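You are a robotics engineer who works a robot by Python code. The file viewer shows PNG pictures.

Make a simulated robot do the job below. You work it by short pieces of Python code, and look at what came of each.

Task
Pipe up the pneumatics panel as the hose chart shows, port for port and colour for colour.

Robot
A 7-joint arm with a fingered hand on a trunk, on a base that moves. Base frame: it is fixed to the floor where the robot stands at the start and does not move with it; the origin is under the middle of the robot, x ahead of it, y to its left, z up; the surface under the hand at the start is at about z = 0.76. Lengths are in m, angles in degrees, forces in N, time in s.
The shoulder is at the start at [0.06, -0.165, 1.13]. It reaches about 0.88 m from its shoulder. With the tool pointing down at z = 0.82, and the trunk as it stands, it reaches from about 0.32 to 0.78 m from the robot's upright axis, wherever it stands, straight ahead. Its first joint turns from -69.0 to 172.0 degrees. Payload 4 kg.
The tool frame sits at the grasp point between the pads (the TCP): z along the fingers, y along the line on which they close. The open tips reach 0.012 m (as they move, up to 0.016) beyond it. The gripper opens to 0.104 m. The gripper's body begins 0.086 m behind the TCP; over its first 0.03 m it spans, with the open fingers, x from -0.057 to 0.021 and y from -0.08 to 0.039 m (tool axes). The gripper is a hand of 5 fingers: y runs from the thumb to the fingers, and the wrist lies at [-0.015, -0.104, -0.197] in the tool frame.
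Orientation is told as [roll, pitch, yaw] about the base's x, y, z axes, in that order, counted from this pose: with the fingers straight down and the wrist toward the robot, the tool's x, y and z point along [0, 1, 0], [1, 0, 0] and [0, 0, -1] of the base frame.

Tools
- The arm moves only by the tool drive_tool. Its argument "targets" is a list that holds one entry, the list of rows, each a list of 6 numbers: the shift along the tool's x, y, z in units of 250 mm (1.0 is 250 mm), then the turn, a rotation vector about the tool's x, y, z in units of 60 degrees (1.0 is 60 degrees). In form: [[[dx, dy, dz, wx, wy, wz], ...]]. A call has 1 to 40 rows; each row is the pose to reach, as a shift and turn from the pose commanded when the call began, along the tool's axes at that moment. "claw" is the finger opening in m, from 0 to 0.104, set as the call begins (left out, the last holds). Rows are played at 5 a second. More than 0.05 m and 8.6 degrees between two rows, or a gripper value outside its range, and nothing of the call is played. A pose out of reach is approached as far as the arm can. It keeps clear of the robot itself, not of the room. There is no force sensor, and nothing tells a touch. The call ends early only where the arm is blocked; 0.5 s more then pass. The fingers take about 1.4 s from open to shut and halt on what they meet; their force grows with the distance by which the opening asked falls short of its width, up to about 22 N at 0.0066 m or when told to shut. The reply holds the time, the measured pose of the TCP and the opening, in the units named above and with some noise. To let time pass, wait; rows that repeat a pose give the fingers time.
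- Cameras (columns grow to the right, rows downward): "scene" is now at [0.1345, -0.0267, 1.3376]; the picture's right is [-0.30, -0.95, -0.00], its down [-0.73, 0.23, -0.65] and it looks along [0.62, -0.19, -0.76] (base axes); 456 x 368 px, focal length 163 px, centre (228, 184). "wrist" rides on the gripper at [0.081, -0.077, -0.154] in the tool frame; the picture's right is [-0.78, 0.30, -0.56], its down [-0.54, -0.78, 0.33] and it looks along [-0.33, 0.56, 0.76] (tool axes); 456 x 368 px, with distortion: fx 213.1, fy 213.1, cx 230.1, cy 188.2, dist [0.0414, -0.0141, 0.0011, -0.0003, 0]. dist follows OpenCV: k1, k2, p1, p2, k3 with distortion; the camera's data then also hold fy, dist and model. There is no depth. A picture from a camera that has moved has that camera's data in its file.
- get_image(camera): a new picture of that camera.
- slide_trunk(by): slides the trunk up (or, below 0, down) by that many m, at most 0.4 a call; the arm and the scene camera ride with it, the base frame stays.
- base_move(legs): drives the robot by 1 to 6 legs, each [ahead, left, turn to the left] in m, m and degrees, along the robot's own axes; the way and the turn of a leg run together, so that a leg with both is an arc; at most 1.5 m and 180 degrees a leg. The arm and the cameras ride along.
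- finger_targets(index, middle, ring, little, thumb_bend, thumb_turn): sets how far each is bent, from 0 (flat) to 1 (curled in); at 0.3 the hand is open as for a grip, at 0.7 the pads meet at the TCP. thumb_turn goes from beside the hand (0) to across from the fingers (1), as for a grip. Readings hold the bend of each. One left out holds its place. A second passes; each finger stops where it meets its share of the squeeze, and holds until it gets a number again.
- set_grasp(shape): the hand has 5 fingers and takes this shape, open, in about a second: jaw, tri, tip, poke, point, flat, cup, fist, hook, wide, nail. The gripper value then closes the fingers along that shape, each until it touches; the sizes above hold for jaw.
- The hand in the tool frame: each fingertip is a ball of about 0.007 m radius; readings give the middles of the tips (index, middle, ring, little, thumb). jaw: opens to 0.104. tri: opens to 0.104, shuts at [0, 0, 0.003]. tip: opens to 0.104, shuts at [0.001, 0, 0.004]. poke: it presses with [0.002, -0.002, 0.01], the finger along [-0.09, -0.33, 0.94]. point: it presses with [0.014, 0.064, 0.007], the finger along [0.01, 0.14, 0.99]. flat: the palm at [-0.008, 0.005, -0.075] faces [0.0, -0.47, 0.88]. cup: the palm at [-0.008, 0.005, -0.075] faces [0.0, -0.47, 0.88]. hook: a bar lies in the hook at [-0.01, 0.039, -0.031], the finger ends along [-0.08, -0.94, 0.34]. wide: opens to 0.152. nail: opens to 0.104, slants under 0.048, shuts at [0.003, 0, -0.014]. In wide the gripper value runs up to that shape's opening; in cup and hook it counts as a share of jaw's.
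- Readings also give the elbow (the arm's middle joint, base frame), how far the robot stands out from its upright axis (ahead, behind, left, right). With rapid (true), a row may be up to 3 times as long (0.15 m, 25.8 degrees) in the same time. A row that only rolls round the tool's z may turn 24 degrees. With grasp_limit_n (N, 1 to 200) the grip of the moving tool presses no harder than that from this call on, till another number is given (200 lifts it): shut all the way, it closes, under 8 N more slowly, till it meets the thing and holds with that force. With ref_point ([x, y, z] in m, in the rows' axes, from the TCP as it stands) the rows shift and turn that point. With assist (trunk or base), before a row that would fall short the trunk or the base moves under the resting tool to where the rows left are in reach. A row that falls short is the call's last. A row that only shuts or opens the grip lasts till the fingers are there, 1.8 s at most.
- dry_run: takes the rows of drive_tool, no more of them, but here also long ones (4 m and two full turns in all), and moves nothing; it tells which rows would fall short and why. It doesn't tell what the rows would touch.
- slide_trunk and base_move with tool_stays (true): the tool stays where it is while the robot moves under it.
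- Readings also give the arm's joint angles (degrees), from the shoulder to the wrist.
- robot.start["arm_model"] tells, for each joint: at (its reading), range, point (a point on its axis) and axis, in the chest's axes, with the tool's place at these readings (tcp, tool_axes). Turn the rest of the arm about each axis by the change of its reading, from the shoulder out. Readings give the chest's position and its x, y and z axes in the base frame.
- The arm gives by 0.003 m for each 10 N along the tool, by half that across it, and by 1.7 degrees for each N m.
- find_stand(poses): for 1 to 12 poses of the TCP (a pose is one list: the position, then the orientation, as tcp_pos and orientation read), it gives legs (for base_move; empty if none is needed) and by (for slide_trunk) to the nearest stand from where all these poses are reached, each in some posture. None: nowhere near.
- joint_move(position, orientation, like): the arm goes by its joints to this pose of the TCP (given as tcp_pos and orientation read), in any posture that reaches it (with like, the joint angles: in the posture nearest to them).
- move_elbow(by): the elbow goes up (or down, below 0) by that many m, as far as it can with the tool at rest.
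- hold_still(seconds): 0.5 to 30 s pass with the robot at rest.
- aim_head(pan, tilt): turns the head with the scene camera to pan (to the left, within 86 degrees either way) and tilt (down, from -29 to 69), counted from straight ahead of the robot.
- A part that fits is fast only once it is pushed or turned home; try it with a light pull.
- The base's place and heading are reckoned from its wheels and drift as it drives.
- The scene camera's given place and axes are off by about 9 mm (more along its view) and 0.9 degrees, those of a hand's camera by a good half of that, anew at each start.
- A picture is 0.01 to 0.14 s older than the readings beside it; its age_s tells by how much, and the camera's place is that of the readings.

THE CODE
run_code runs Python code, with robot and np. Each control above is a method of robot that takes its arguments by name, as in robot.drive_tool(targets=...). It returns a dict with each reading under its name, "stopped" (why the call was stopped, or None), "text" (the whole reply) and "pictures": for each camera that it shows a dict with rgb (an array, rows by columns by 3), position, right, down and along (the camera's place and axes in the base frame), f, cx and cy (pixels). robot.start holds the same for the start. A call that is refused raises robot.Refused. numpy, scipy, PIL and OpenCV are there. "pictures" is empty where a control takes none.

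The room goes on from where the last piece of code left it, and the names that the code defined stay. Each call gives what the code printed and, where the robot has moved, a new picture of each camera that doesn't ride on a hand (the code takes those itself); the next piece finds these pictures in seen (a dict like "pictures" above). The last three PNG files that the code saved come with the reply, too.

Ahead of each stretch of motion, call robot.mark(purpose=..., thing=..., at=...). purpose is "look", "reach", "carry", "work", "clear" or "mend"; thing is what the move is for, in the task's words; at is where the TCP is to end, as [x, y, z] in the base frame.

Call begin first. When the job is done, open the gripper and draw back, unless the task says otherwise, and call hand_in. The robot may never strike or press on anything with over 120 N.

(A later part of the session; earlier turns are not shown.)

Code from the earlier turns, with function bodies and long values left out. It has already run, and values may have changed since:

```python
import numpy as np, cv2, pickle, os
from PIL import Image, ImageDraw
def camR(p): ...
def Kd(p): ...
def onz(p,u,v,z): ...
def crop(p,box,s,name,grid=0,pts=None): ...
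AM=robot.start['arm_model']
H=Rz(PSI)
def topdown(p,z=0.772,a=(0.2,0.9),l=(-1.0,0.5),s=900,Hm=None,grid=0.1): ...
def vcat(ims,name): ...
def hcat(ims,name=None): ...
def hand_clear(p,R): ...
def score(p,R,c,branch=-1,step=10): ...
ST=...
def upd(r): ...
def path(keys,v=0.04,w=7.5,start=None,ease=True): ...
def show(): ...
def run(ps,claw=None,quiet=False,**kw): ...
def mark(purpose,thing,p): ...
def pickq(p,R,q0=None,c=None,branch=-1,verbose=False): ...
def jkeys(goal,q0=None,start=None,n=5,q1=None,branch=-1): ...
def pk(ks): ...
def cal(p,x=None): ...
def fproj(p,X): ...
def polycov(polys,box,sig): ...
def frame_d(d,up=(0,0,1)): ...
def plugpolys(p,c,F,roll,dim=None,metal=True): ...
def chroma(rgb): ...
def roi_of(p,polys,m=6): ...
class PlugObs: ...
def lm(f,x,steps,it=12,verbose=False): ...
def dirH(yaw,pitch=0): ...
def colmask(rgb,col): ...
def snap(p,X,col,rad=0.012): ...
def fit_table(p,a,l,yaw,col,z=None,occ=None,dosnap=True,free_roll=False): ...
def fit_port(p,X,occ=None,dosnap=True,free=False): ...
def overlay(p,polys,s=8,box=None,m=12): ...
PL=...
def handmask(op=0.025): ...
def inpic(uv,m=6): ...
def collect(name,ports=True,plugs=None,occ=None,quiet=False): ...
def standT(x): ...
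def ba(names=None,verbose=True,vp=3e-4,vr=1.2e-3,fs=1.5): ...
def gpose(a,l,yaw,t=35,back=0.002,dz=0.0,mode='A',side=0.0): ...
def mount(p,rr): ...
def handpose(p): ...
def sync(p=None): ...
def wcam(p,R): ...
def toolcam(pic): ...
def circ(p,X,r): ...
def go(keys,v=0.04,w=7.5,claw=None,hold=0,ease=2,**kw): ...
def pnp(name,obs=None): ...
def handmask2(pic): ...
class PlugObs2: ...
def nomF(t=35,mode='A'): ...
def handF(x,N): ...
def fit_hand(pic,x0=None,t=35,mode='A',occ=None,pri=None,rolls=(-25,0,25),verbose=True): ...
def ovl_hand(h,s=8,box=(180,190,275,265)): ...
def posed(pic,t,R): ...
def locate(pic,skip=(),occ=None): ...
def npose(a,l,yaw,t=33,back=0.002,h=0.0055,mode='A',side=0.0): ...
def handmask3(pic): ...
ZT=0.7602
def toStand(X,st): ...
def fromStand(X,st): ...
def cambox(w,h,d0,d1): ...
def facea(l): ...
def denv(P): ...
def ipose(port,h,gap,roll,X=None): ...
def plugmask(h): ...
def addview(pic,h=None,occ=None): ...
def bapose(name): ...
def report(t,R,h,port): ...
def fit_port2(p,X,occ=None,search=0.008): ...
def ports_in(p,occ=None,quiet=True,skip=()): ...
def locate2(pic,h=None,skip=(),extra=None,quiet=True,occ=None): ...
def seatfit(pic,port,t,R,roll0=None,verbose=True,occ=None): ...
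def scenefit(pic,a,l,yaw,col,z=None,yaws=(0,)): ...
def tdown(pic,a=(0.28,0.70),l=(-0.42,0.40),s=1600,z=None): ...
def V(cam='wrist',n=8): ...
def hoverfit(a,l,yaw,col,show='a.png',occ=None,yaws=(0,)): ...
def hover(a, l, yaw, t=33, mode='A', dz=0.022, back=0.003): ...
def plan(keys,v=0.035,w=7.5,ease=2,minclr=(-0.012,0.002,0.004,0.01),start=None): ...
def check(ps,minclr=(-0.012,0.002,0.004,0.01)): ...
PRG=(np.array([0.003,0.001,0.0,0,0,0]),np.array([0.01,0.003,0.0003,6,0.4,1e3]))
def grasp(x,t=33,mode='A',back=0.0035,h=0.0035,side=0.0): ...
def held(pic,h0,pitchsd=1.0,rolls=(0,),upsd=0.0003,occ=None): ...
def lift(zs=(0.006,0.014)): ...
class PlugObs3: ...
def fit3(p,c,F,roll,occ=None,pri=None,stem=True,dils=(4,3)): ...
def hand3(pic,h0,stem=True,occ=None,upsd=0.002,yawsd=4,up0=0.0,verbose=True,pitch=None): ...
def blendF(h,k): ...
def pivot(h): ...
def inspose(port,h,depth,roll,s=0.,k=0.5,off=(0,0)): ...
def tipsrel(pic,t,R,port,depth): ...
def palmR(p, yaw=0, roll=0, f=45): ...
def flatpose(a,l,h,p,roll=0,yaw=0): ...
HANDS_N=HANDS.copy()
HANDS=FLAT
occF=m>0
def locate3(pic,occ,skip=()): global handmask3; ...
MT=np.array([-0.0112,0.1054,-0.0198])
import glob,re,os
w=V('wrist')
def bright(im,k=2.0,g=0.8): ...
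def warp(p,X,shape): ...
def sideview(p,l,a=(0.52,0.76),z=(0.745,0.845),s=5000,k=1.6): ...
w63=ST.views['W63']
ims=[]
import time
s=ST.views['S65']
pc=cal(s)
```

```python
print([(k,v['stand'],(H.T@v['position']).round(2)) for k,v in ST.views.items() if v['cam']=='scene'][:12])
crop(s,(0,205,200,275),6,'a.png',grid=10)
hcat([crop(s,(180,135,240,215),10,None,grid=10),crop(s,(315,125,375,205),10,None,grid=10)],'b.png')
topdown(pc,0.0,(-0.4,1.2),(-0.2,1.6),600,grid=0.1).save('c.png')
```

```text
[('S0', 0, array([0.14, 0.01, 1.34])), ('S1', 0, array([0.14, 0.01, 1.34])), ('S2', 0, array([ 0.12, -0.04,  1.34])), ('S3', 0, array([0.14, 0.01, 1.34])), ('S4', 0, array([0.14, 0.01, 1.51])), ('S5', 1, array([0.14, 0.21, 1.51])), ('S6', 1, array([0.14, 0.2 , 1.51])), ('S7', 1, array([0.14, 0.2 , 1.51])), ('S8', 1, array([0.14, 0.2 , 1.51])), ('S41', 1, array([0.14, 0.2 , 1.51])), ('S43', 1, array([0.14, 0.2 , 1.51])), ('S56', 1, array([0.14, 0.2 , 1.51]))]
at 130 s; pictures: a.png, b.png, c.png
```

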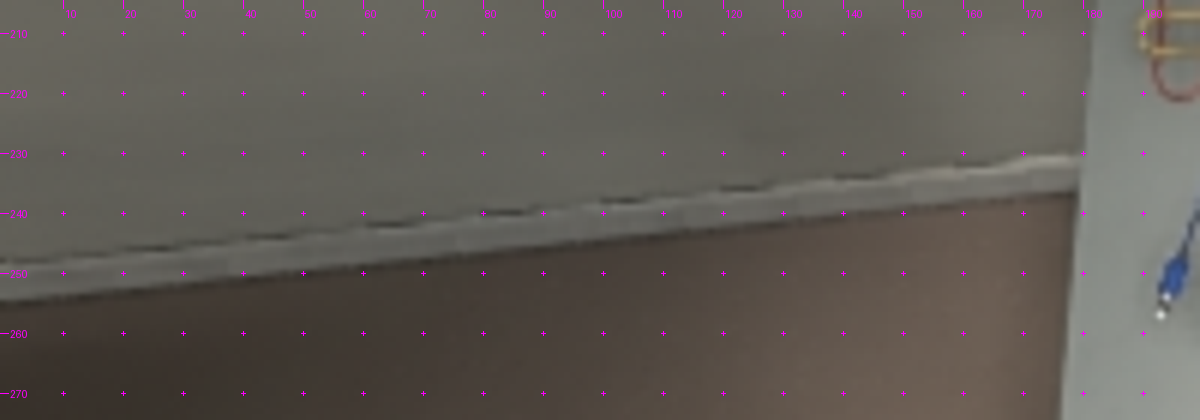

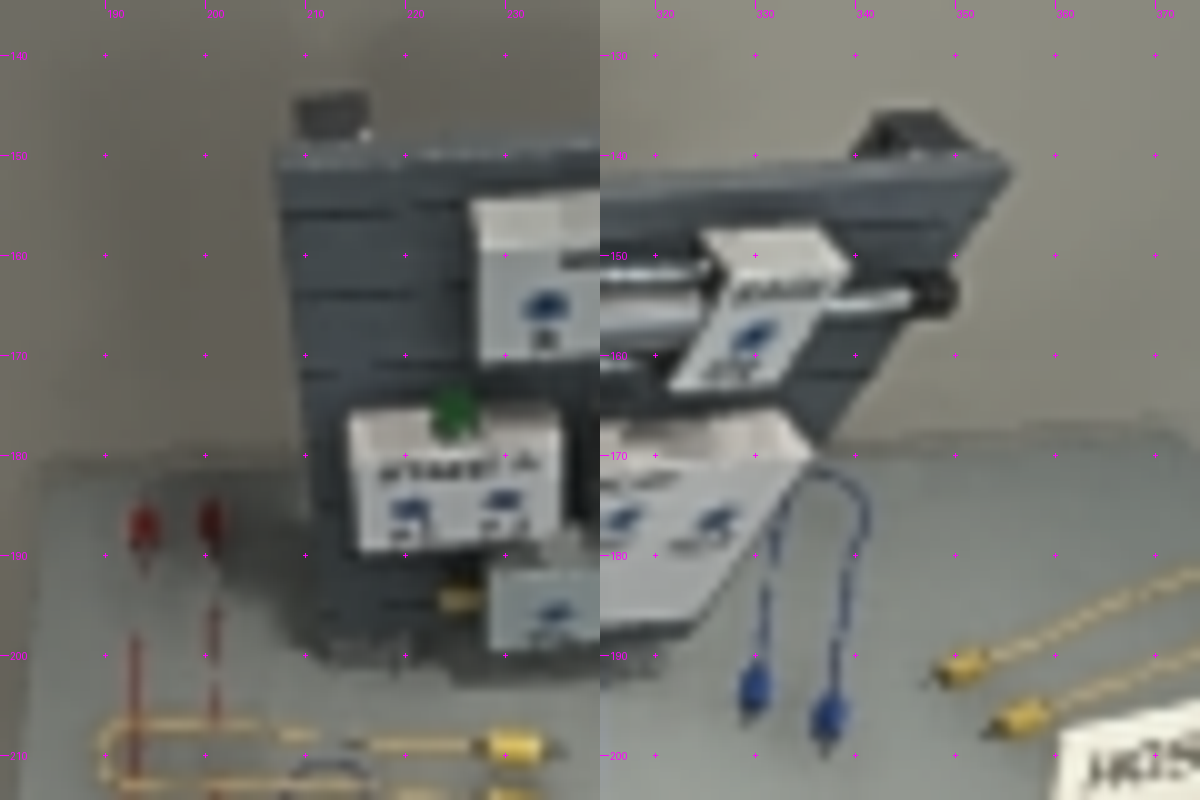

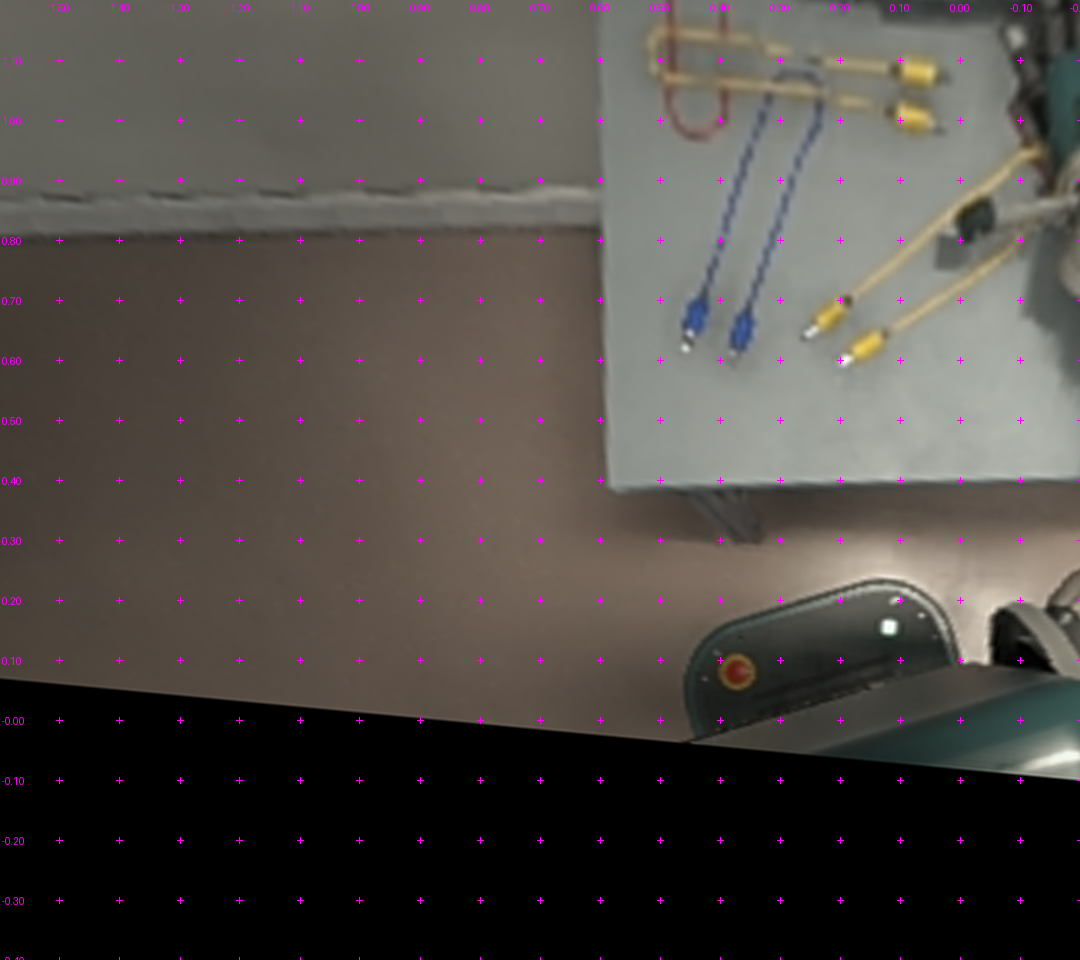

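```python
for uv in [(209,144.2),(216.2,143.6),(207.2,149),(207.5,151.2),(342.5,135.7),(348.2,135.6),(355.5,141.5),(354.2,139.5)]:
    print(uv,[(H.T@onz(pc,*uv,z)).round(3) for z in (1.108,1.12)])
for uv in [(183.3,180.6),(209,179)]:print(uv,(H.T@onz(pc,*uv,ZT)).round(3))
ims=[]
for k in ['S0','S4']:
    v=ST.views[k];p=cal(v);uv=fproj(p,H@[0.70,0.21,1.11])[0].astype(int)
    ims.append(crop(v,(uv[0]-25,uv[1]-20,uv[0]+25,uv[1]+20),12,None,grid=10))
hcat(ims,'a.png')
# wrist pictures that show the left post / foot
L=[]
for k,v in ST.views.items():
    if v['cam']!='wrist' or v['stand']!=1:continue
    p=cal(v);X=H@[0.70,0.21,0.79];c=(X-p['position'])@camR(p)
    if c[2]>0.05:
        uv=fproj(p,X)[0]
        if inpic(uv,15):L.append((k,uv.round(),(H.T@p['position']).round(2)))
print(L)
```

```text
(209, 144.2) [array([0.716, 0.222, 1.108]), array([0.699, 0.221, 1.12 ])]
(216.2, 143.6) [array([0.717, 0.191, 1.108]), array([0.7  , 0.191, 1.12 ])]
(207.2, 149) [array([0.684, 0.229, 1.108]), array([0.668, 0.228, 1.12 ])]
(207.5, 151.2) [array([0.669, 0.228, 1.108]), array([0.654, 0.227, 1.12 ])]
(342.5, 135.7) [array([ 0.727, -0.373,  1.108]), array([ 0.709, -0.356,  1.12 ])]
(348.2, 135.6) [array([ 0.725, -0.399,  1.108]), array([ 0.708, -0.382,  1.12 ])]
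(355.5, 141.5) [array([ 0.68 , -0.404,  1.108]), array([ 0.664, -0.387,  1.12 ])]
(354.2, 139.5) [array([ 0.694, -0.408,  1.108]), array([ 0.678, -0.39 ,  1.12 ])]
(183.3, 180.6) [0.842 0.408 0.76 ]
(209, 179) [0.841 0.249 0.76 ]
[('W5', array([221., 127.]), array([0.4 , 0.05, 1.11])), ('W6', array([154.,  75.]), array([ 0.49, -0.12,  0.98])), ('W7', array([153.,  74.]), array([ 0.49, -0.12,  0.98])), ('W8', array([152.,  51.]), array([ 0.5 , -0.12,  0.94])), ('W9', array([152.,  51.]), array([ 0.5 , -0.12,  0.94])), ('W10', array([158.,  76.]), array([ 0.5 , -0.12,  0.98])), ('W11', array([151.,  52.]), array([ 0.5 , -0.12,  0.94])), ('W12', array([157.,  68.]), array([ 0.5 , -0.12,  0.97])), ('W13', array([157.,  68.]), array([ 0.5 , -0.12,  0.97])), ('W14', array([152.,  51.]), array([ 0.5 , -0.12,  0.94])), ('W15', array([152.,  51.]), array([ 0.5 , -0.12,  0.94])), ('W16', array([153.,  54.]), array([ 0.5 , -0.12,  0.95])), ('W17', array([153.,  46.]), array([ 0.49, -0.12,  0.94])), ('W18', array([171.,  29.]), array([ 0.49, -0.11,  0.93])), ('W19', array([170.,  28.]), array([ 0.49, -0.11,  0.93])), ('W20', array([174.,  56.]), array([ 0.49, -0.11,  0.96])), ('W42', array([189.,  26.]), array([ 0.44, -0.17,  0.95]))]
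at 130 s; pictures: a.png
```

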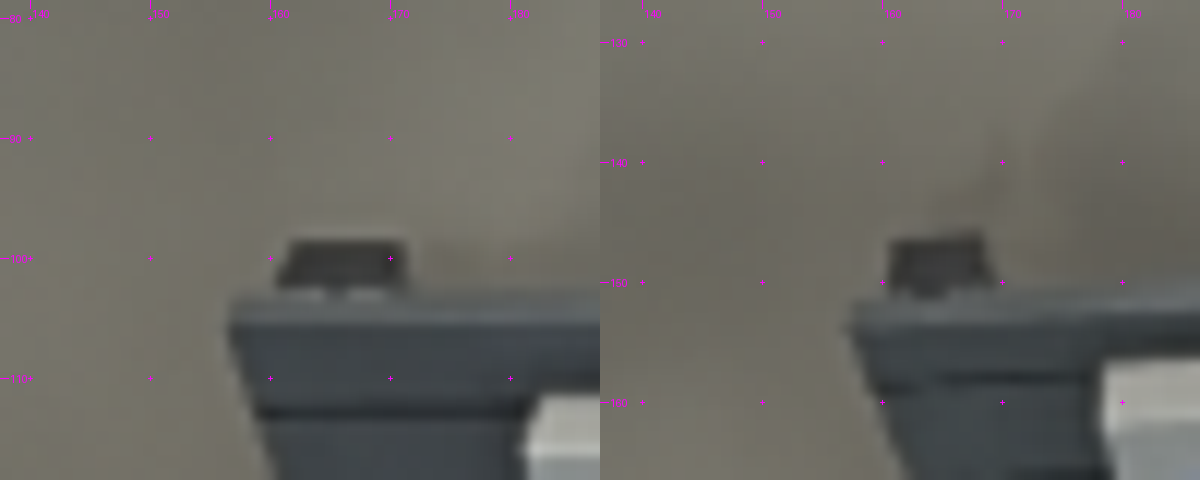

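```python
v=ST.views['W9']
hcat([bright(crop(v,(110,10,200,100),6,None,grid=10),1.5),bright(crop(ST.views['W64'],(70,0,200,60),5,None,grid=10),1.5)],'a.png')
hcat([crop(ST.views['S56'],(240,190,340,290),6,None,grid=10),crop(ST.views['S43'],(230,170,330,270),6,None,grid=10)],'b.png')
print(AM)
```

```text
{'at': [125.19, 6.12, -67.34, 101.27, -87.34, 112.35, -84.69], 'range': [[-66.0, 170.0], [-23.0, 147.0], [-147.0, 147.0], [2.0, 144.0], [-164.0, 164.0], [-115.0, 115.0], [-172.0, 172.0]], 'point': [[0.0576, -0.0941, 0.0001], [0.0576, -0.1641, 0.0002], [0.1404, -0.1749, 0.0588], [0.3306, -0.1818, 0.203], [0.3155, -0.086, 0.2414], [0.2506, 0.1144, 0.296], [0.2838, 0.1144, 0.2522]], 'axis': [[0.0, -1.0, 0.0008], [0.578, -0.0007, -0.8161], [0.8114, -0.1061, 0.5747], [-0.5669, -0.3824, 0.7297], [-0.2982, 0.9209, 0.251], [-0.7934, -0.093, -0.6015], [0.6042, -0.0002, -0.7969]], 'slides': [False, False, False, False, False, False, False], 'tcp': [0.3556, 0.1293, 0.0991], 'tool_axes': [[-0.0003, 1.0, -0.0005], [1.0, 0.0003, 0.0029], [0.0029, -0.0005, -1.0]]}
at 130 s; pictures: a.png, b.png
```

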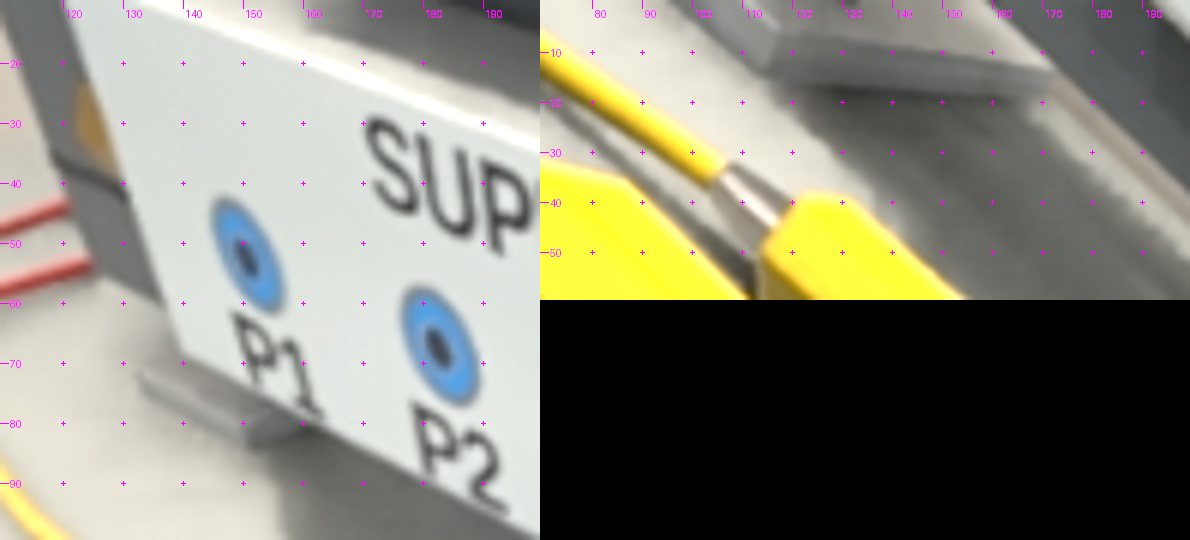

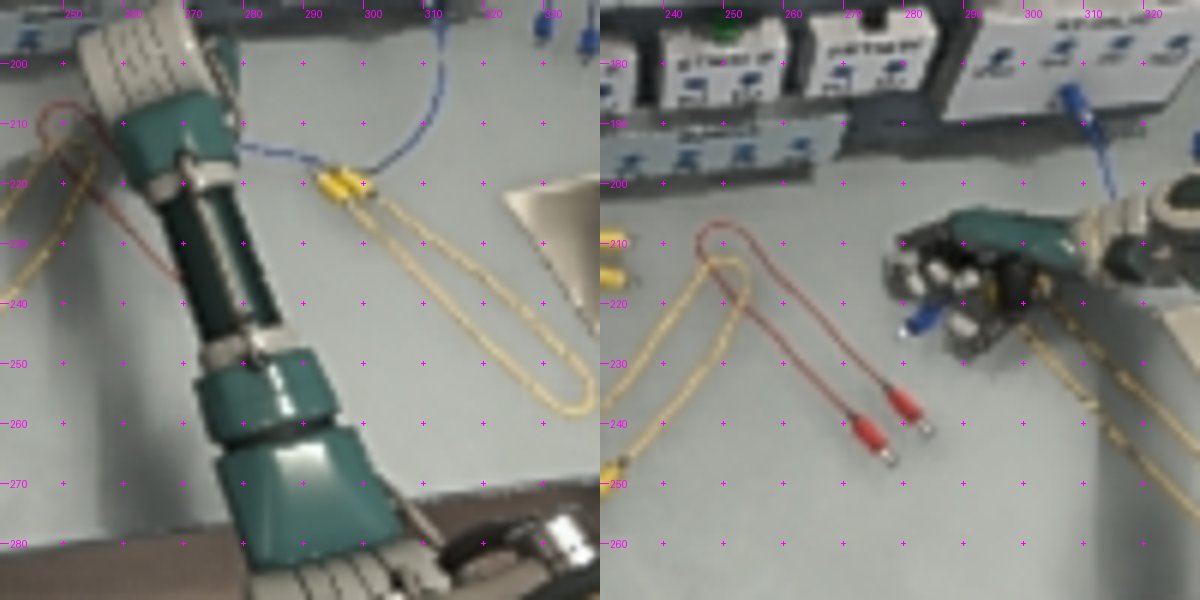

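```python
import linecache
ks=sorted([k for k in linecache.cache if re.fullmatch(r'code\d+',k)],key=lambda s:int(s[4:]))
print(ks[:3],ks[-3:],len(ks))
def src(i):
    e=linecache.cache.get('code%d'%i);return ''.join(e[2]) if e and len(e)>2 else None
out=''
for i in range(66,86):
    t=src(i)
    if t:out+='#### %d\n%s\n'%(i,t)
print(len(out));open('/workdir/old.txt','w').write(out[:15500]);open('/workdir/old2.txt','w').write(out[15500:])
```

```text
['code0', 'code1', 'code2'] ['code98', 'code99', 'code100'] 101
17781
at 130 s; pictures: none, as the robot has not moved
```

View /workdir/old.txt

```text
     1	#### 66
     2	
     3	w=ST.views['W%d'%ST.n];s=V('scene')
     4	def warp(a,b,box):
     5	    # a's picture seen with b's camera (far plane approx at the chart)
     6	    X=H@(CH_BL+CH_U*0.2+CH_V*0.15);d=fproj(cal(b),X)-fproj(cal(a),X);return d
     7	print(warp(S6,s,None))
     8	hcat([crop(S6,(310,160,456,270),5,None,10),crop(s,(310,160,456,270),5,None,10)],'a.png')
     9	g_=dict(w);g_['rgb']=(255*(w['rgb']/255.)**0.5).astype(np.uint8);crop(g_,(300,90,440,190),9,'b.png',10)
    10	print(H.T@onz(cal(w),361,140,ST.zp))
    11	
    12	#### 67
    13	
    14	lib20=r'''
    15	def plan(keys,v=0.035,w=7.5,ease=2,minclr=(-0.012,0.002,0.004,0.01),start=None):
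    16	    ps=path(keys,v,w,ease=ease,start=start);return check(ps,minclr)
    17	def check(ps,minclr=(-0.012,0.002,0.004,0.01)):
    18	    q=ST.q.copy();hc=[];ac=[];mg=[]
    19	    for p,R in ps:
    20	        q,e=ik(p,R,q,ST.ch);hc.append(hand_clear(p,R));ac.append(arm_clear(q,ST.ch));mg.append(margin(q).min() if e<1e-3 else -e*1000)
    21	    h_,a_=np.min(hc,0),np.min(ac,0)
    22	    print('rows',len(ps),'hand',h_.round(3),np.argmin(hc,0),'arm',a_.round(3),np.argmin(ac,0),'margin',np.round(min(mg)),'q',np.round(q),'elbow',(H.T@fk(q,ST.ch)[2][3]).round(2))
    23	    ST.ok=bool((np.minimum(h_,a_)>np.array(minclr)).all());ST.qend=q
    24	    d=robot.dry_run(targets=[rows_of(ps[:40])])['text'].split('\n')[0]
    25	    if 'every row' not in d:print('DRY:',d);ST.ok=False
    26	    if not ST.ok:print('NOT OK')
    27	    return ps
    28	PRG=(np.array([0.003,0.001,0.0,0,0,0]),np.array([0.01,0.003,0.0003,6,0.4,1e3]))
    29	def grasp(x,t=33,mode='A',back=0.0035,h=0.0035,side=0.0):
    30	    g=npose(*x,t=t,back=back,h=h,mode=mode,side=side);ST.t=t;ST.mode=mode
    31	    ps=path([(g[0]+[0,0,0.009],g[1]),g],v=0.009,ease=1)
    32	    run(ps,quiet=True)
    33	    run([g]*3,claw=0.0,grasp_limit_n=5)
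    34	    w=V();hh=fit_hand(w,x0=[back,0,0,0,0,0],t=t,mode=mode,pri=PRG,rolls=(-15,15));ST.h=hh;ST.hw=w
    35	    return hh
    36	def held(pic,h0,pitchsd=1.0,rolls=(0,),upsd=0.0003,occ=None):
    37	    x=h0['x'];pri=(np.array([x[0],x[1],-0.0002,x[3],0.3,0]),np.array([0.01,0.002,upsd,6,pitchsd,1e3]))
    38	    return fit_hand(pic,x,t=ST.t,mode=ST.mode,pri=pri,rolls=rolls,occ=occ)
    39	def lift(zs=(0.006,0.014)):
    40	    return [(ST.cp+[0,0,z],ST.cR) for z in zs]
    41	'''
    42	open('/workdir/lib20.py','w').write(lib20);exec(lib20)
    43	h=grasp(x)
    44	mark('carry','blue hose plug to port P4',H@(PORTS['P4']-[0.016,0,0]))
    45	sync(ST.hw);ST.cp=ST.cp-[0,0,0.002]
    46	L=lift();g=ipose('P4',h,0.012,15)
    47	ps=check(L+path([(H@[0.53,-0.075,0.825],plugR(PSI+75,33,5)),g],v=0.03,w=7.5,ease=2,start=L[-1]))
    48	print(hand_clear(*ipose('P4',h,-0.019,15)))
    49	ovl_hand(h).save('a.png')
    50	
    51	#### 68
    52	
    53	if ST.ok:
    54	    r=run(ps)
    55	    w=V();h0=h
    56	    PRF=lambda x:(np.array([x[0],0.0,0.0,0,0,0]),np.array([0.01,0.003,0.004,10,10,1e3]))
    57	    hf=fit_hand(w,h0['x'],pri=PRF(h0['x']),rolls=(-15,0,15))
    58	    hg=fit_hand(ST.hw,h0['x'],pri=PRF(h0['x']),rolls=(0,))
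    59	    for ww,hh in((W19,h19),(W20,h20),(W21,h21),(W22,h22),(W23,h23),(W24,h24),(W28,h28)):fit_hand(ww,hh['x'],pri=PRF(hh['x']),rolls=(0,))
    60	    t,R=locate2(w,hf);report(t,R,hf,'P4')
    61	    hcat([ovl_hand(hf,7,(160,170,280,260)),crop(w,(0,0,456,368),2,None)],'a.png')
    62	
    63	#### 69
    64	
    65	lib21=r'''
    66	class PlugObs3:
    67	    """luma (inpainted background, faces, shaded stem) + chroma silhouette"""
    68	    def __init__(s,p,c,F,roll=0,occ=None,dil=3,stem=True,wl=0.7):
    69	        s.p=p;s.stem=stem;s.wl=wl
    70	        pl=plugpolys(p,c,F,roll);s.box=roi_of(p,pl,9);x0,y0,x1,y1=s.box
    71	        cov=polycov(pl,s.box,0);z=np.zeros((y1-y0,x1-x0),np.float32)
    72	        body=sum(v for k,v in cov.items() if k<=8)+z;st=cov.get(9,z);fe=cov.get(10,z)
    73	        D=lambda m,d:cv2.dilate(m.astype(np.uint8),cv2.getStructuringElement(cv2.MORPH_ELLIPSE,(2*d+1,2*d+1)))>0
    74	        oc=np.zeros_like(z,bool) if occ is None else occ[y0:y1,x0:x1]
    75	        s.mc=D(body>0.1,dil)&~oc
    76	        obj=(body>0.1)|((st>0.1)&stem)
    77	        s.ml=D(obj,max(dil-1,2))&~oc&~D(fe>0.2,2)
    78	        if not stem:s.ml&=~D(st>0.2,2)
    79	        im=p['rgb'][y0:y1,x0:x1];hole=D((body+st+fe)>0.1,max(dil-1,2))|oc
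    80	        bg=cv2.inpaint(np.ascontiguousarray(im),hole.astype(np.uint8),3,cv2.INPAINT_NS).astype(float)
    81	        lum=[0.3,0.59,0.11];s.L=(im.astype(float)@lum)[s.ml];s.BL=(bg@lum)[s.ml];s.C=chroma(im)[s.mc]
    82	        yy,xx=np.mgrid[y0:y1,x0:x1];a,b=fproj(p,[c-F[:,0]*0.013,c+F[:,0]*0.013]);e=(b-a)/np.sum((b-a)**2)
    83	        s.u=((xx-a[0])*e[0]+(yy-a[1])*e[1]-0.5)*2;s.v=(-(xx-a[0])*e[1]+(yy-a[1])*e[0])*2
    84	        k=4;s.k=k;Y,X=np.mgrid[0:(y1-y0)*k,0:(x1-x0)*k];K,d=Kd(p)
    85	        n=cv2.undistortPoints(np.stack([(X+.5)/k-.5+x0,(Y+.5)/k-.5+y0],-1).reshape(-1,1,2).astype(float),K,d)[:,0]
    86	        rays=np.c_[n,np.ones(len(n))]@camR(p).T;s.rays=rays/np.linalg.norm(rays,axis=1)[:,None];s.sh=Y.shape
    87	        s.sel=np.nonzero(cv2.resize(D(st>0.05,7).astype(np.uint8),(s.sh[1],s.sh[0]),interpolation=cv2.INTER_NEAREST).ravel())[0]
    88	        s.wt=None
    89	    def stembasis(s,c,F,dim):
    90	        o=s.p['position'];d=F[:,0];r=s.rays[s.sel];rs=dim['rs'];A=c+d*(dim['L']/2-0.003);Ln=dim['stem']-rs+0.003
    91	        w=o-A;b=r@d;t=np.clip((w@d-b*(r@w))/(1-b*b),0,Ln)
    92	        q=A+t[:,None]*d-o;off=(r*np.sum(q*r,1)[:,None]-q)/rs
    93	        ev=unit(np.cross(d,A-o));nv=off@ev;rho=np.linalg.norm(off,axis=1);nu=np.sqrt(np.maximum(rho**2-nv**2,0))
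    94	        al=np.clip((1-rho)/0.07+0.5,0,1);nz=np.sqrt(np.clip(1-rho**2,0,1))
    95	        out=[]
    96	        for f in(al,al*nz**2,al*nz**6,al*nz**16,al*nv,al*nv*nz**4,al*nv*nz**12,al*nv**2*nz**8,al*nz**6*(t/Ln-0.5),al*nu*nz**4):
    97	            m=np.zeros(s.sh[0]*s.sh[1],np.float32);m[s.sel]=f
    98	            out.append(cv2.resize(m.reshape(s.sh),(s.sh[1]//s.k,s.sh[0]//s.k),interpolation=cv2.INTER_AREA))
    99	        return out
   100	    def res(s,c,F,roll,dim=None,img=False):
   101	        dim=dim or ST.dim;pl=plugpolys(s.p,c,F,roll,dim,metal=False);cov=polycov(pl,s.box,0)
   102	        sb=[]
   103	        if s.stem:
   104	            sb=s.stembasis(c,F,dim);side=sum(v for k,v in cov.items() if k!=7)
   105	            if 7 in cov:
   106	                vis=polycov([q for q in plugpolys(s.p,c,F,roll,dim) if q[0]!=10],s.box,0)
   107	                f=np.where(side+cov[7]>0.01,np.clip(vis[9]/np.maximum(sb[0],1e-3),0,1),1);sb=[b*f for b in sb];cov={k:vis[k] for k in cov}
   108	            else:sb=[b*(1-side) for b in sb]
   109	        G=lambda v,sg,m:cv2.GaussianBlur(v.astype(np.float32),(0,0),sg)[m]
   110	        sg=ST.sigc[s.p['cam']];B=[G(v,sg,s.mc) for v in cov.values()];tot=sum(B);u=s.u[s.mc];v_=s.v[s.mc]
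   111	        A=np.stack([np.ones_like(tot),tot,(1-tot)*u,(1-tot)*v_]+B+[b*u for b in B]+[b*u*u for b in B],1)
   112	        reg=np.diag([1e-3,1e-3,1,1]+[0.1]*len(B)+[0.5]*(2*len(B)))
   113	        rc=(s.C-A@np.linalg.solve(A.T@A+reg,A.T@s.C)).ravel()
   114	        sg=ST.sig[s.p['cam']];B=[G(v,sg,s.ml) for v in cov.values()];Sb=[G(b,sg,s.ml) for b in sb];u=s.u[s.ml]
   115	        a0=sum(cov.values())+(sb[0] if sb else 0);al=G(a0,sg,s.ml);halo=G(a0,1.8,s.ml)
   116	        A=np.stack([(1-al)*halo*s.BL/100]+B+[b*u for b in B]+[b*u*u for b in B]+[b*u**3 for b in B]+Sb,1);Y=s.L-(1-al)*s.BL
   117	        reg=np.diag([2.]+[0.003]*len(B)+[0.3]*(3*len(B))+([1e-3,0.01,0.01,0.01,0.1,0.02,0.02,0.02,0.1,0.1] if sb else []))
   118	        wt=1-0.5*np.clip(1-al,0,1)
   119	        x=np.linalg.solve((A*wt[:,None]**2).T@A+reg,(A*wt[:,None]**2).T@Y);rl=(Y-A@x)*wt
   120	        if img:
   121	            m=np.zeros(s.ml.shape);m[s.ml]=rl;return m
   122	        r=np.r_[rc,rl*s.wl];return np.sign(r)*5*np.sqrt(2*(np.sqrt(1+(r/5)**2)-1))
   123	def fit3(p,c,F,roll,occ=None,pri=None,stem=True,dils=(4,3)):
   124	    """free 6-dof refinement; pri(c,F) gives prior residuals"""
   125	    x=np.zeros(6);x[5]=roll
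   126	    geo=lambda x:(c+F@x[:3],F@Rz(x[3])@Ry(-x[4]))
   127	    for dil in dils:
   128	        o=PlugObs3(p,*geo(x),x[5],occ,dil,stem)
   129	        x,r,sd=lm(lambda x:np.r_[o.res(*geo(x),x[5])/6,pri(*geo(x)) if pri else []],x,[2e-4,2e-4,4e-4,0.7,1.2,2],it=15)
   130	    return geo(x)+(x[5],6*np.sqrt(np.mean(r**2)),sd,o)
   131	'''
   132	open('/workdir/lib21.py','w').write(lib21);exec(lib21)
   133	wP4=w
   134	tests=[('W7',(0.5239,-0.0838,113.2),handmask()),('W10',(0.524,-0.084,113.2),handmask()),('W14',(0.5586,-0.0672,115),handmask()),('W17',PL['b2b'],None),('W17',PL['b2a'],None),('W18',(0.5567,-0.0675,118),None),('W5',PL['y2b'],handmask()),('W5',PL['y2a'],handmask()),('W20',PL['b2b'],None),('W42',(0.5007,-0.1221,119),None),('W42',PL['r2b'],None),('W42',PL['r2a'],None)]
   135	ims=[];dd=[]
   136	for vn,q_,oc in tests:
   137	    pic=ST.views[vn];p=cal(pic);oc=handmask3(pic) if oc is None else oc
   138	    col='y' if vn=='W5' else('r' if q_ in(PL['r2a'],PL['r2b']) else 'b')
   139	    x,uv,rms=fit_table(p,*q_,col,occ=oc);c=H@[x[0],x[1],ST.zp];F=frame_d(dirH(x[2]))
   140	    o=PlugObs3(p,c,F,0,oc,3)
   141	    y,r_,sd=lm(lambda y:o.res(H@[y[0],y[1],ST.zp],frame_d(dirH(y[2])),y[3],dict(L=y[4],R=y[5],stem=y[6],rs=y[7])),np.r_[x,0.026,0.0075,0.015,0.003],[2e-4,2e-4,0.7,2,2e-4,1e-4,2e-4,1e-4])
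   142	    print(vn,col,(y[4:]*1000).round(2),'roll',y[3].round(1),np.sqrt(np.mean(r_**2)).round(1));dd.append(y[4:])
   143	print(np.median(dd,0))
   144	
   145	#### 70
   146	
   147	ST.dim=dict(L=0.0259,R=0.0075,stem=0.0151,rs=0.0027)
   148	for vn,q_,oc in [tests[i] for i in(0,1,2,4,5,9,10)]:
   149	    pic=ST.views[vn];p=cal(pic);oc=handmask3(pic) if oc is None else oc
   150	    col='r' if q_ in(PL['r2a'],PL['r2b']) else 'b'
   151	    x,uv,rms=fit_table(p,*q_,col,occ=oc);c=H@[x[0],x[1],ST.zp];F=frame_d(dirH(x[2]))
   152	    c2,F2,ro,e,sd,o=fit3(p,c,F,0,oc)
   153	    print(vn,'dz',round((c2[2]-ST.zp)*1000,1),'pitch',round(np.degrees(np.arcsin(F2[2,0])),1),'tip dz',round((c2[2]+0.028*F2[2,0]-ST.zp)*1000,1),round(e,1),(sd[2]*1000).round(2),sd[4].round(2))
   154	lib22=r'''
   155	def hand3(pic,h0,stem=True,occ=None,upsd=0.002,yawsd=4,up0=0.0,verbose=True,pitch=None):
   156	    tc=toolcam(pic);ft=np.array(pic['r']['fingertips']);mid=(ft[0]+ft[4])/2;N=h0['N']
   157	    oc=handmask3(pic) if occ is None else handmask3(pic)|occ
   158	    def xs(c,F):
   159	        d=N.T@F[:,0];return np.r_[N.T@(c-mid),np.degrees([np.arctan2(d[1],d[0]),np.arcsin(d[2])])]
   160	    def pri(c,F):
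   161	        x=xs(c,F);return np.array([(x[1]-0.0003)/0.0015,(x[2]-up0)/upsd,(x[3]-1)/yawsd,(x[4]-pitch[0])/pitch[1] if pitch else 0])
   162	    c,F,ro,e,sd,o=fit3(tc,h0['c'],h0['F'],h0['x'][5],oc,pri,stem)
   163	    x=np.r_[xs(c,F),0];F0=handF(x,N);x[5]=ro+np.degrees(np.arctan2(F[:,1]@F0[:,2],F[:,1]@F0[:,1]));x[5]=(x[5]+30)%60-30
   164	    tip=c+F0[:,0]*(ST.dim['L']/2+ST.dim['stem'])
   165	    if verbose:print('in hand: c mm',(x[:3]*1000).round(1),'yaw,pitch,roll',x[3:].round(1),'sd up,pitch',(sd[2]*1000).round(1),sd[4].round(1),'rms',round(e,1),'tip',(N.T@(tip-NT)*1000).round(1),'px',fproj(tc,tip)[0].round(1))
   166	    return dict(x=x,c=c,F=F0,tip=tip,tc=tc,N=N,e=e)
   167	'''
   168	open('/workdir/lib22.py','w').write(lib22);exec(lib22)
   169	for ww,hh in((W19,h19),(W20,h20),(W21,h21),(W22,h22)):hand3(ww,hh,upsd=0.01)
   170	for ww,hh in((W23,h23),(W24,h24),(W28,h28)):hand3(ww,hh,upsd=0.01,stem=False)
   171	hg3=hand3(ST.hw,hg,upsd=0.01);hf3=hand3(wP4,hf,upsd=0.01)
   172	hcat([ovl_hand(hg3,9,(195,190,270,245)),ovl_hand(hf3,9,(195,190,270,245))],'a.png')
   173	
   174	#### 71
   175	
   176	lib23=r'''
   177	def blendF(h,k):
   178	    x=h['x'].copy();x[3:5]*=(1-k);return handF(x,h['N'])
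   179	def pivot(h):return h['c']-h['F'][:,0]*h['x'][0]
   180	def inspose(port,h,depth,roll,s=0.,k=0.5,off=(0,0)):
   181	    """hand pose with the plug's nose 'depth' inside the port; s: how far the plug has levelled in the pinch, k: how far the hand keeps its own lean"""
   182	    Fw=Rz(PSI+ST.yaw)@Rx(roll);R=Fw@blendF(h,k).T
   183	    Pv=pivot(h);tip=Pv+blendF(h,s)[:,0]*np.linalg.norm(h['tip']-Pv)
   184	    return H@PORTS[port]+Fw[:,0]*depth+dirH(90)*off[0]+np.array([0,0,off[1]])-R@tip,R
   185	'''
   186	open('/workdir/lib23.py','w').write(lib23);exec(lib23)
   187	h=hand3(wP4,hf3,upsd=0.0007,up0=0.001)
   188	t,R=wP4['pose'];ST.cp,ST.cR=t,R
   189	g=inspose('P4',h,-0.004,15,0,0.55)
   190	ps=plan([g],v=0.005,w=3)
   191	if ST.ok:
   192	    r=run(ps);w=V();h2=hand3(w,h,upsd=0.001,up0=0.001);t,R=locate2(w,h2);report(t,R,h2,'P4')
   193	    ovl_hand(h2,10,(170,170,280,260)).save('a.png')
   194	
   195	#### 72
   196	
   197	mark('work','push the blue plug into P4',H@(PORTS['P4']-[0.012,0,0]))
   198	ST.cp,ST.cR=t,R;h=h2
   199	ks=[inspose('P4',h,d,15,s,k) for d,s,k in((-0.002,0,0.6),(0.001,0,0.6),(0.0035,0.05,0.65),(0.005,0.45,0.8),(0.0065,0.85,0.95),(0.008,1,1))]
   200	ps=check(ks+[ks[-1]])
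   201	if ST.ok:
   202	    r=run(ps);w=V();t,R=locate2(w,None,skip=('P4',));xs_,im=seatfit(w,'P4',t,R)
   203	    hcat([im,crop(w,(170,170,280,260),7,None)],'a.png')
   204	
   205	#### 73
   206	
   207	p0=ST.cp.copy()
   208	r=run([(p0+NRM*s,ST.cR) for s in(0,0.0005,0.003,0.007,0.010,0.012,0.012)],claw=0.0,grasp_limit_n=22)
   209	w=V();t,R=locate2(w,None,skip=('P4',));xs_,im=seatfit(w,'P4',t,R,xs_[4])
   210	def tipsrel(pic,t,R,port,depth):
   211	    ft=np.array(pic['r']['fingertips']);m=t+R@(ft[0]+ft[4])/2;e=Rz(PSI+ST.yaw).T@(m-H@PORTS[port]);e[0]-=depth-0.028
   212	    print('tips rel plug centre (ahead,left,up) mm',(e*1000).round(1));return e
   213	e=tipsrel(w,t,R,'P4',xs_[0])
   214	im.save('a.png')
   215	
   216	#### 74
   217	
   218	p0=ST.cp.copy();up=np.array([0,0,1.])
   219	r=run([(p0+NRM*s+up*z,ST.cR) for s,z in((-0.002,0.0015),(-0.002,0.003),(0,0.0032),(0.002,0.0032),(0.002,0.0032))])
   220	w=V();t,R=locate2(w,None,skip=('P4',));xs_,im=seatfit(w,'P4',t,R,xs_[4]);e=tipsrel(w,t,R,'P4',xs_[0])
   221	im.save('a.png')
   222	
   223	#### 75
   224	
   225	mark('work','press the blue plug home in P4',ST.cp)
   226	p0=ST.cp.copy()
   227	r=run([(p0-NRM*s,ST.cR) for s in(0.005,0.007)],quiet=True)
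   228	r=run([(p0-NRM*s,ST.cR) for s in(0.008,0.018,0.028,0.032)],claw=0.018,quiet=True)
   229	r=run([(ST.cp,ST.cR)]*2,claw=0.0,grasp_limit_n=22)
   230	w=V();t,R=locate2(w,None,skip=('P4',));xs_,im=seatfit(w,'P4',t,R,xs_[4]);e=tipsrel(w,t,R,'P4',xs_[0])
   231	im.save('a.png')
   232	
   233	#### 76
   234	
   235	p0=ST.cp+dirH(90)*0.0008
   236	r=run([(p0+NRM*s,ST.cR) for s in(0.003,0.007,0.011,0.014,0.015,0.015)])
   237	w=V();t,R=locate2(w,None,skip=('P4',));xs_,im=seatfit(w,'P4',t,R,xs_[4]);e=tipsrel(w,t,R,'P4',xs_[0])
   238	im.save('a.png')
   239	
   240	#### 77
   241	
   242	mark('mend','blue plug in P4: set the tips squarely behind it',ST.cp-NRM*0.018)
   243	p0=ST.cp+[0,0,-0.0012]+dirH(90)*0.0005
   244	r=run([(p0-NRM*s,ST.cR) for s in(0.006,0.013,0.019,0.02)],claw=0.014,quiet=True)
   245	r=run([(ST.cp,ST.cR)]*2,claw=0.0,grasp_limit_n=5)
   246	w=V();t,R=locate2(w,None,skip=('P4',));xs_,im=seatfit(w,'P4',t,R,xs_[4]);e=tipsrel(w,t,R,'P4',xs_[0])
   247	im.save('a.png')
   248	
   249	#### 78
   250	
   251	mark('work','press the blue plug home in P4',ST.cp+NRM*0.014)
   252	p0=ST.cp+[0,0,0.0005]
   253	r=run([(p0+NRM*s,ST.cR) for s in(0.004,0.008,0.012,0.016,0.019,0.021,0.021)])
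   254	w=V();t,R=locate2(w,None,skip=('P4',));xs_,im=seatfit(w,'P4',t,R,xs_[4]);e=tipsrel(w,t,R,'P4',xs_[0])
   255	im.save('a.png')
   256	
   257	#### 79
   258	
   259	p0=ST.cp.copy();lf=dirH(90+ST.yaw)
   260	r=run([(p0+lf*a*0.001+up*b*0.001,ST.cR) for a,b in((1.5,2),(3.5,2.5),(4,0),(2,-2),(0,-1),(0,2),(1.5,3.5),(2,1),(2,1))])
   261	w=V();t,R=locate2(w,None,skip=('P4',));xs_,im=seatfit(w,'P4',t,R,xs_[4]);e=tipsrel(w,t,R,'P4',xs_[0])
   262	im.save('a.png')
   263	
   264	#### 80
   265	
   266	mark('work','check the blue plug in P4 with a light pull',ST.cp-NRM*0.018)
   267	p0=ST.cp.copy()
   268	r=run([(p0-NRM*s,ST.cR) for s in(0.006,0.011,0.015,0.018,0.018)],claw=0.0,grasp_limit_n=10)
   269	w=V();t,R=locate2(w,None,skip=('P4',));xs_,im=seatfit(w,'P4',t,R,xs_[4]);e=tipsrel(w,t,R,'P4',xs_[0])
   270	ST.seated['P4']='b';ST.moved|={'y3a','y3b'}
   271	s=V('scene');tdown(s).save('b.png');im.save('a.png')
   272	p=cal(ST.views['W42'])
   273	for uv in((310,110.5),(350,132.5),(380,149),(440,180)):
   274	    print([(H.T@onplane(p,*uv,H@[facea(-0.14)+d,-0.14,0],NRM)).round(4) for d in(0.033,0.036)])
   275	for vn,uv in(('W42',(352,134.5)),('W42',(369,146.5))):print(H.T@onz(cal(ST.views[vn]),*uv,ST.zp))
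   276	
   277	#### 81
   278	
   279	mark('clear','blue plug in P4',ST.cp+[0,0,0.03])
   280	r=run([(ST.cp,ST.cR)],claw=0.026,quiet=True)
   281	sync()
   282	def palmR(p,yaw=0,roll=0,f=45):
   283	    # tool axes with the finger axis (f degrees from tool z toward y) pitched p below level
   284	    return Rz(PSI+yaw)@Ry(p)@Rx(roll)@Ry(-(90-f))@R0
   285	print(H.T@palmR(0)@[0,0.707,0.707],H.T@palmR(0)[:,0])
   286	g=(H@[0.515,-0.12,0.83],palmR(22))
   287	k1=(ST.cp-NRM*0.02+[0,0,0.025],ST.cR)
   288	ps=plan([k1,(H@[0.535,-0.085,0.855],Rot.from_matrix(ST.cR).as_matrix()@Rot.from_rotvec(0.55*Rot.from_matrix(ST.cR.T@g[1]).as_rotvec()).as_matrix()),g],minclr=(0,0.002,0.004,0.01))
   289	q=ST.qend
   290	for pH,pp_ in(
```

```python
s=ST.views['S65']
xa=scenefit(s,*PL['b1a'],'b');xb=scenefit(s,*PL['b1b'],'b');print(PL['b1a'],PL['b1b'])
ST.moved|={'y1a','y1b'}
sync()
hv=hover(*xb)
k1=flatpose(0.655,0.007,0.012,8);k2=flatpose(0.615,0.02,0.04,16)
k3=(H@[0.50,0.10,0.83],palmR(38,25,0,f=62))
ps=plan([k1,k2,k3],minclr=(-0.012,-0.03,0.004,0.01))
for p,R in ps:print((H.T@(p+R@MT)).round(3),hand_clear(p,R).round(3))
HF=HANDS;HANDS=HANDS_N
print(hand_clear(*k3),(H.T@(k3[0]+k3[1]@[0,-0.06,0])).round(3))
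kk,q1=jkeys(hv,q0=ST.qend,start=k3);print(q1);pk(kk)
HANDS=HF
```

```text
scene fit [  0.4022   0.3179 165.0102] rms 1.8
scene fit [  0.3901   0.2794 162.9843] rms 1.5
(np.float64(0.4024620200682384), np.float64(0.3179476265253941), 165) (np.float64(0.3897550172228288), np.float64(0.2798720137968824), 165)
rows 11 hand [-0.001 -0.012  0.279  0.152] [0 0 0 0] arm [0.038 0.136 0.2   0.326] [ 0 10 10 10] margin 35.0 q [ 12.  55. -38. 107.  35. -59.  33.] elbow [ 0.24 -0.18  1.1 ]
[0.67  0.006 0.768] [-0.001 -0.012  0.279  0.152]
[0.643 0.009 0.778] [0.009 0.016 0.28  0.18 ]
[0.622 0.015 0.792] [0.024 0.016 0.285 0.201]
[0.613 0.029 0.808] [0.041 0.019 0.295 0.21 ]
[0.61  0.052 0.819] [0.052 0.023 0.302 0.212]
[0.608 0.077 0.825] [0.058 0.024 0.309 0.214]
[0.606 0.103 0.829] [0.062 0.025 0.316 0.216]
[0.604 0.123 0.831] [0.063 0.025 0.323 0.216]
[0.602 0.133 0.831] [0.064 0.025 0.328 0.216]
[0.602 0.135 0.831] [0.064 0.025 0.328 0.216]
[0.602 0.135 0.831] [0.064 0.025 0.329 0.216]
[0.0768 0.0752 0.3285 0.2654] [0.446 0.075 0.84 ]
[ 15.0634  30.2204 -38.2505  82.7453  81.9965 -62.9814 -33.7127]
    [0.476 0.126 0.805] x [-0.54  0.84  0.09] z [-0.27 -0.06 -0.96]
    [0.451 0.159 0.787] x [-0.64  0.73  0.22] z [-0.36 -0.04 -0.93]
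    [0.428 0.195 0.777] x [-0.72  0.6   0.35] z [-0.43  0.01 -0.9 ]
    [0.406 0.235 0.773] x [-0.77  0.43  0.46] z [-0.48  0.07 -0.87]
    [0.386 0.277 0.776] x [-0.8   0.25  0.54] z [-0.52  0.16 -0.84]
at 130 s; pictures: scene
```

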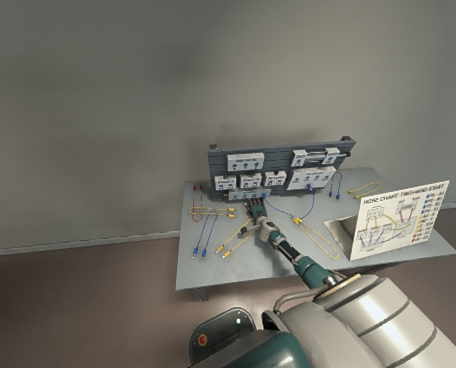

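```python
mark('reach','blue hose plug',npose(*xb)[0])
r=run(path([k1,k2,k3],v=0.035,ease=1),quiet=True)
r=robot.set_grasp(shape='nail');upd(r);HANDS=HANDS_N;show()
sync()
kk,q1=jkeys(hv)
kk=[(p+[0,0,dz],R) for (p,R),dz in zip(kk,(0.015,0.025,0.025,0.016,0))]
ps=plan(kk)
if ST.ok:
    r=run(ps,claw=0.026)
    x=hoverfit(*xb,'b')
```

```text
t 133.2 tcpH [0.5013 0.099  0.8312] err mm [ 1.3 -1.   1.2] deg [-0.27 -0.13  0.15] open 0.0987 q [ 12.  54. -38. 108.  35. -59.  33.] elbowH [ 0.238 -0.183  1.1  ] chest [0.0636, 0.189, 1.2995] stopped None
   tips [0.0003, 0.0568, 0.003] [0.0082, -0.0532, 0.0037] arm clr [0.225 0.137 0.201 0.326]
rows 12 hand [0.023 0.077 0.333 0.267] [11  0  0  0] arm [0.113 0.108 0.197 0.3  ] [11  9  2  8] margin 37.0 q [ 19.  34. -46.  83.  87. -58. -33.] elbow [ 0.26 -0.08  1.03]
t 136.5 tcpH [0.3855 0.2754 0.7761] err mm [-0.6 -1.4 -0. ] deg [-0.12 -0.07  0.12] open 0.0256 q [ 18.  34. -45.  84.  86. -58. -33.] elbowH [ 0.26  -0.082  1.028] chest [0.0629, 0.1896, 1.2988] stopped None
   tips [0.0024, 0.0202, -0.0138] [0.0025, -0.0205, -0.0148] arm clr [0.114 0.111 0.24  0.303]
hover fit [  0.3903   0.2786 162.8472  -2.9712] rms 1.5
at 137 s; pictures: scene, a.png
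```

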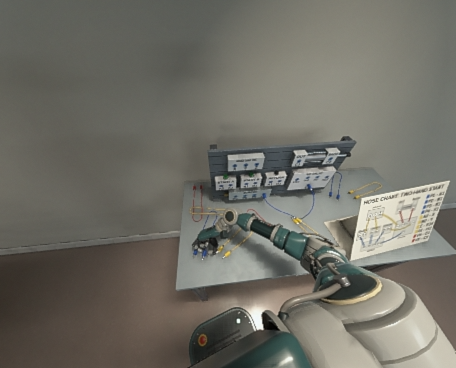

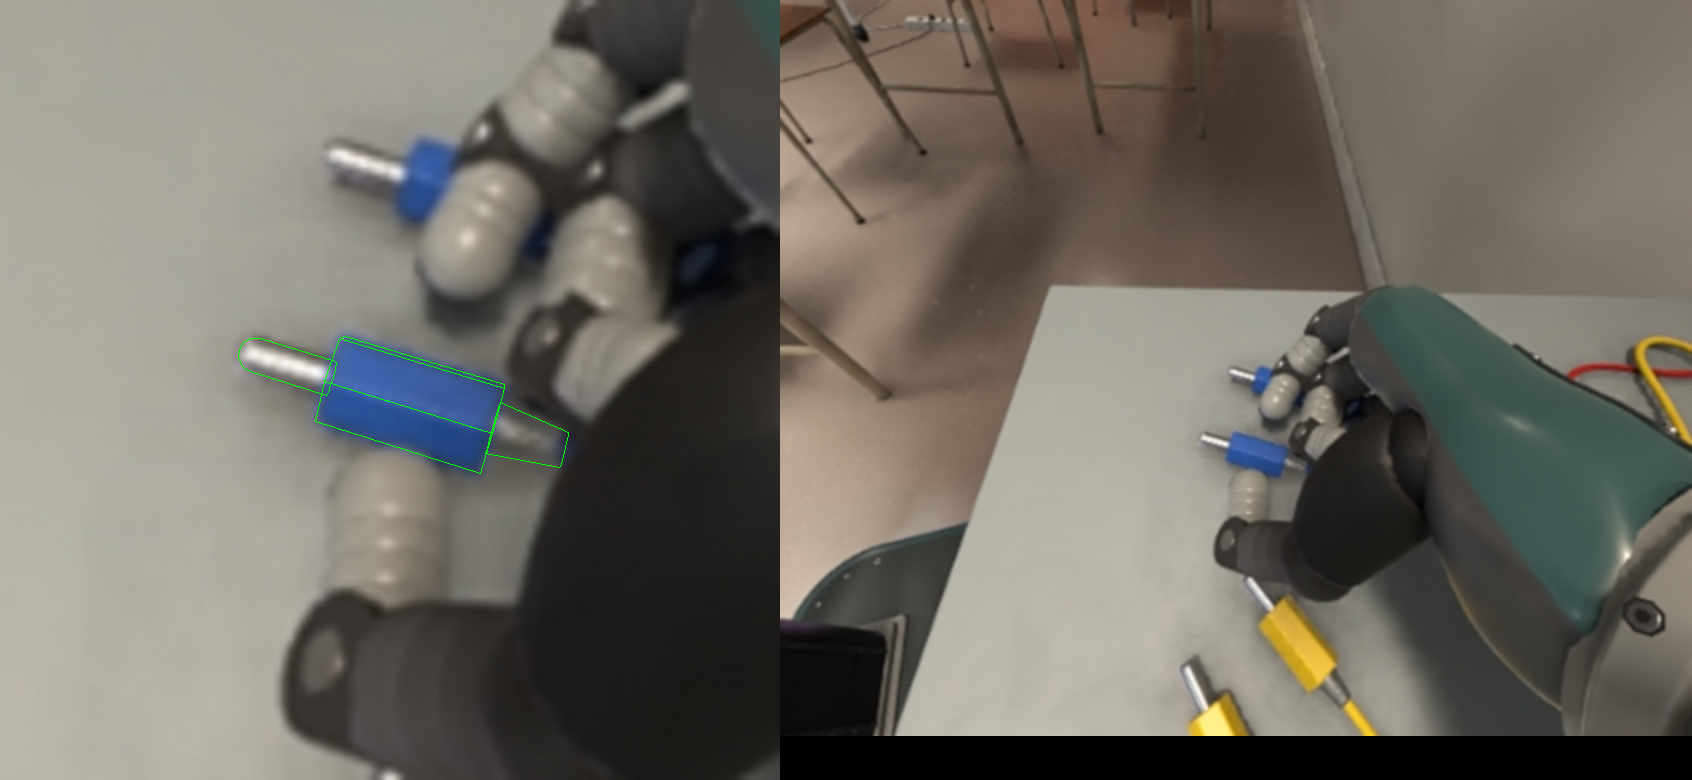

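```python
def grasp(x,t=33,mode='A',back=0.002,h=0.005,side=0.0,claw=None,lim=5):
    g=npose(*x,t=t,back=back,h=h,mode=mode,side=side);ST.t=t;ST.mode=mode
    ps=path([(g[0]+[0,0,0.009],g[1]),g],v=0.009,ease=1)
    run(ps,claw=claw,quiet=True)
    run([g]*3,claw=0.0,grasp_limit_n=lim)
    w=V();hh=fit_hand(w,x0=[back,0,0,0,0,0],t=t,mode=mode,pri=PRG,rolls=(-15,15));ST.hw=w
    hh=hand3(w,hh,upsd=0.001,up0=0.0005);ST.h=hh
    return hh
h=grasp(x,side=0.003)
hcat([ovl_hand(h,8,(185,170,285,260))],'a.png')
for ro in (0,5,10,15):
    g=ipose('P3',h,-0.016,ro);print(ro,hand_clear(*g).round(4),score(*g,ST.ch))
```

```text
t 139.1 tcpH [0.385  0.2772 0.7545] err mm [-0.5 -0.   2.4] deg [ 0.07 -0.13 -0.35] open 0.0187 q [ 17.  32. -45.  80.  87. -57. -36.] elbowH [ 0.256 -0.072  1.019] chest [0.0624, 0.1896, 1.2988] stopped None
   tips [0.0038, 0.0185, -0.0145] [0.0028, -0.0115, -0.015] arm clr [0.091 0.114 0.249 0.305]
in hand: c mm [0.7 1.  0. ] yaw,pitch,roll [-0.5  0.8 -6.3] sd [0.06 0.15 0.28] [0.3 0.4 0.8] rms 2.1 tip px [209.7 207. ]
in hand: c mm [1.2 1.2 0.1] yaw,pitch,roll [ 2.8  7.8 -4.9] sd up,pitch 0.5 0.6 rms 2.5 tip [29.8 -1.3  5. ] px [208.5 206.6]
0 [0.0711 0.0064 0.3484 0.1735] (np.float64(29.463083214024607), array([ 15.423 ,   8.9893,  -0.4603,  79.978 , -34.2484, -85.5369, 115.1509]))
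5 [ 0.0687 -0.0003  0.3461  0.1733] (np.float64(29.762383926914282), array([ 14.9367,   9.663 ,   1.3632,  81.864 , -28.9316, -85.2376, 114.0169]))
10 [ 0.0663 -0.0056  0.3439  0.173 ] (np.float64(30.09095602027176), array([ 14.5097,  10.2367,   3.404 ,  83.3942, -23.6481, -84.909 , 112.8338]))
15 [ 0.0638 -0.0097  0.3397  0.1727] (np.float64(30.42840205309284), array([ 14.148 ,  10.7155,   5.6278,  84.5662, -18.3936, -84.5716, 111.5802]))
at 139 s; pictures: scene, a.png
```

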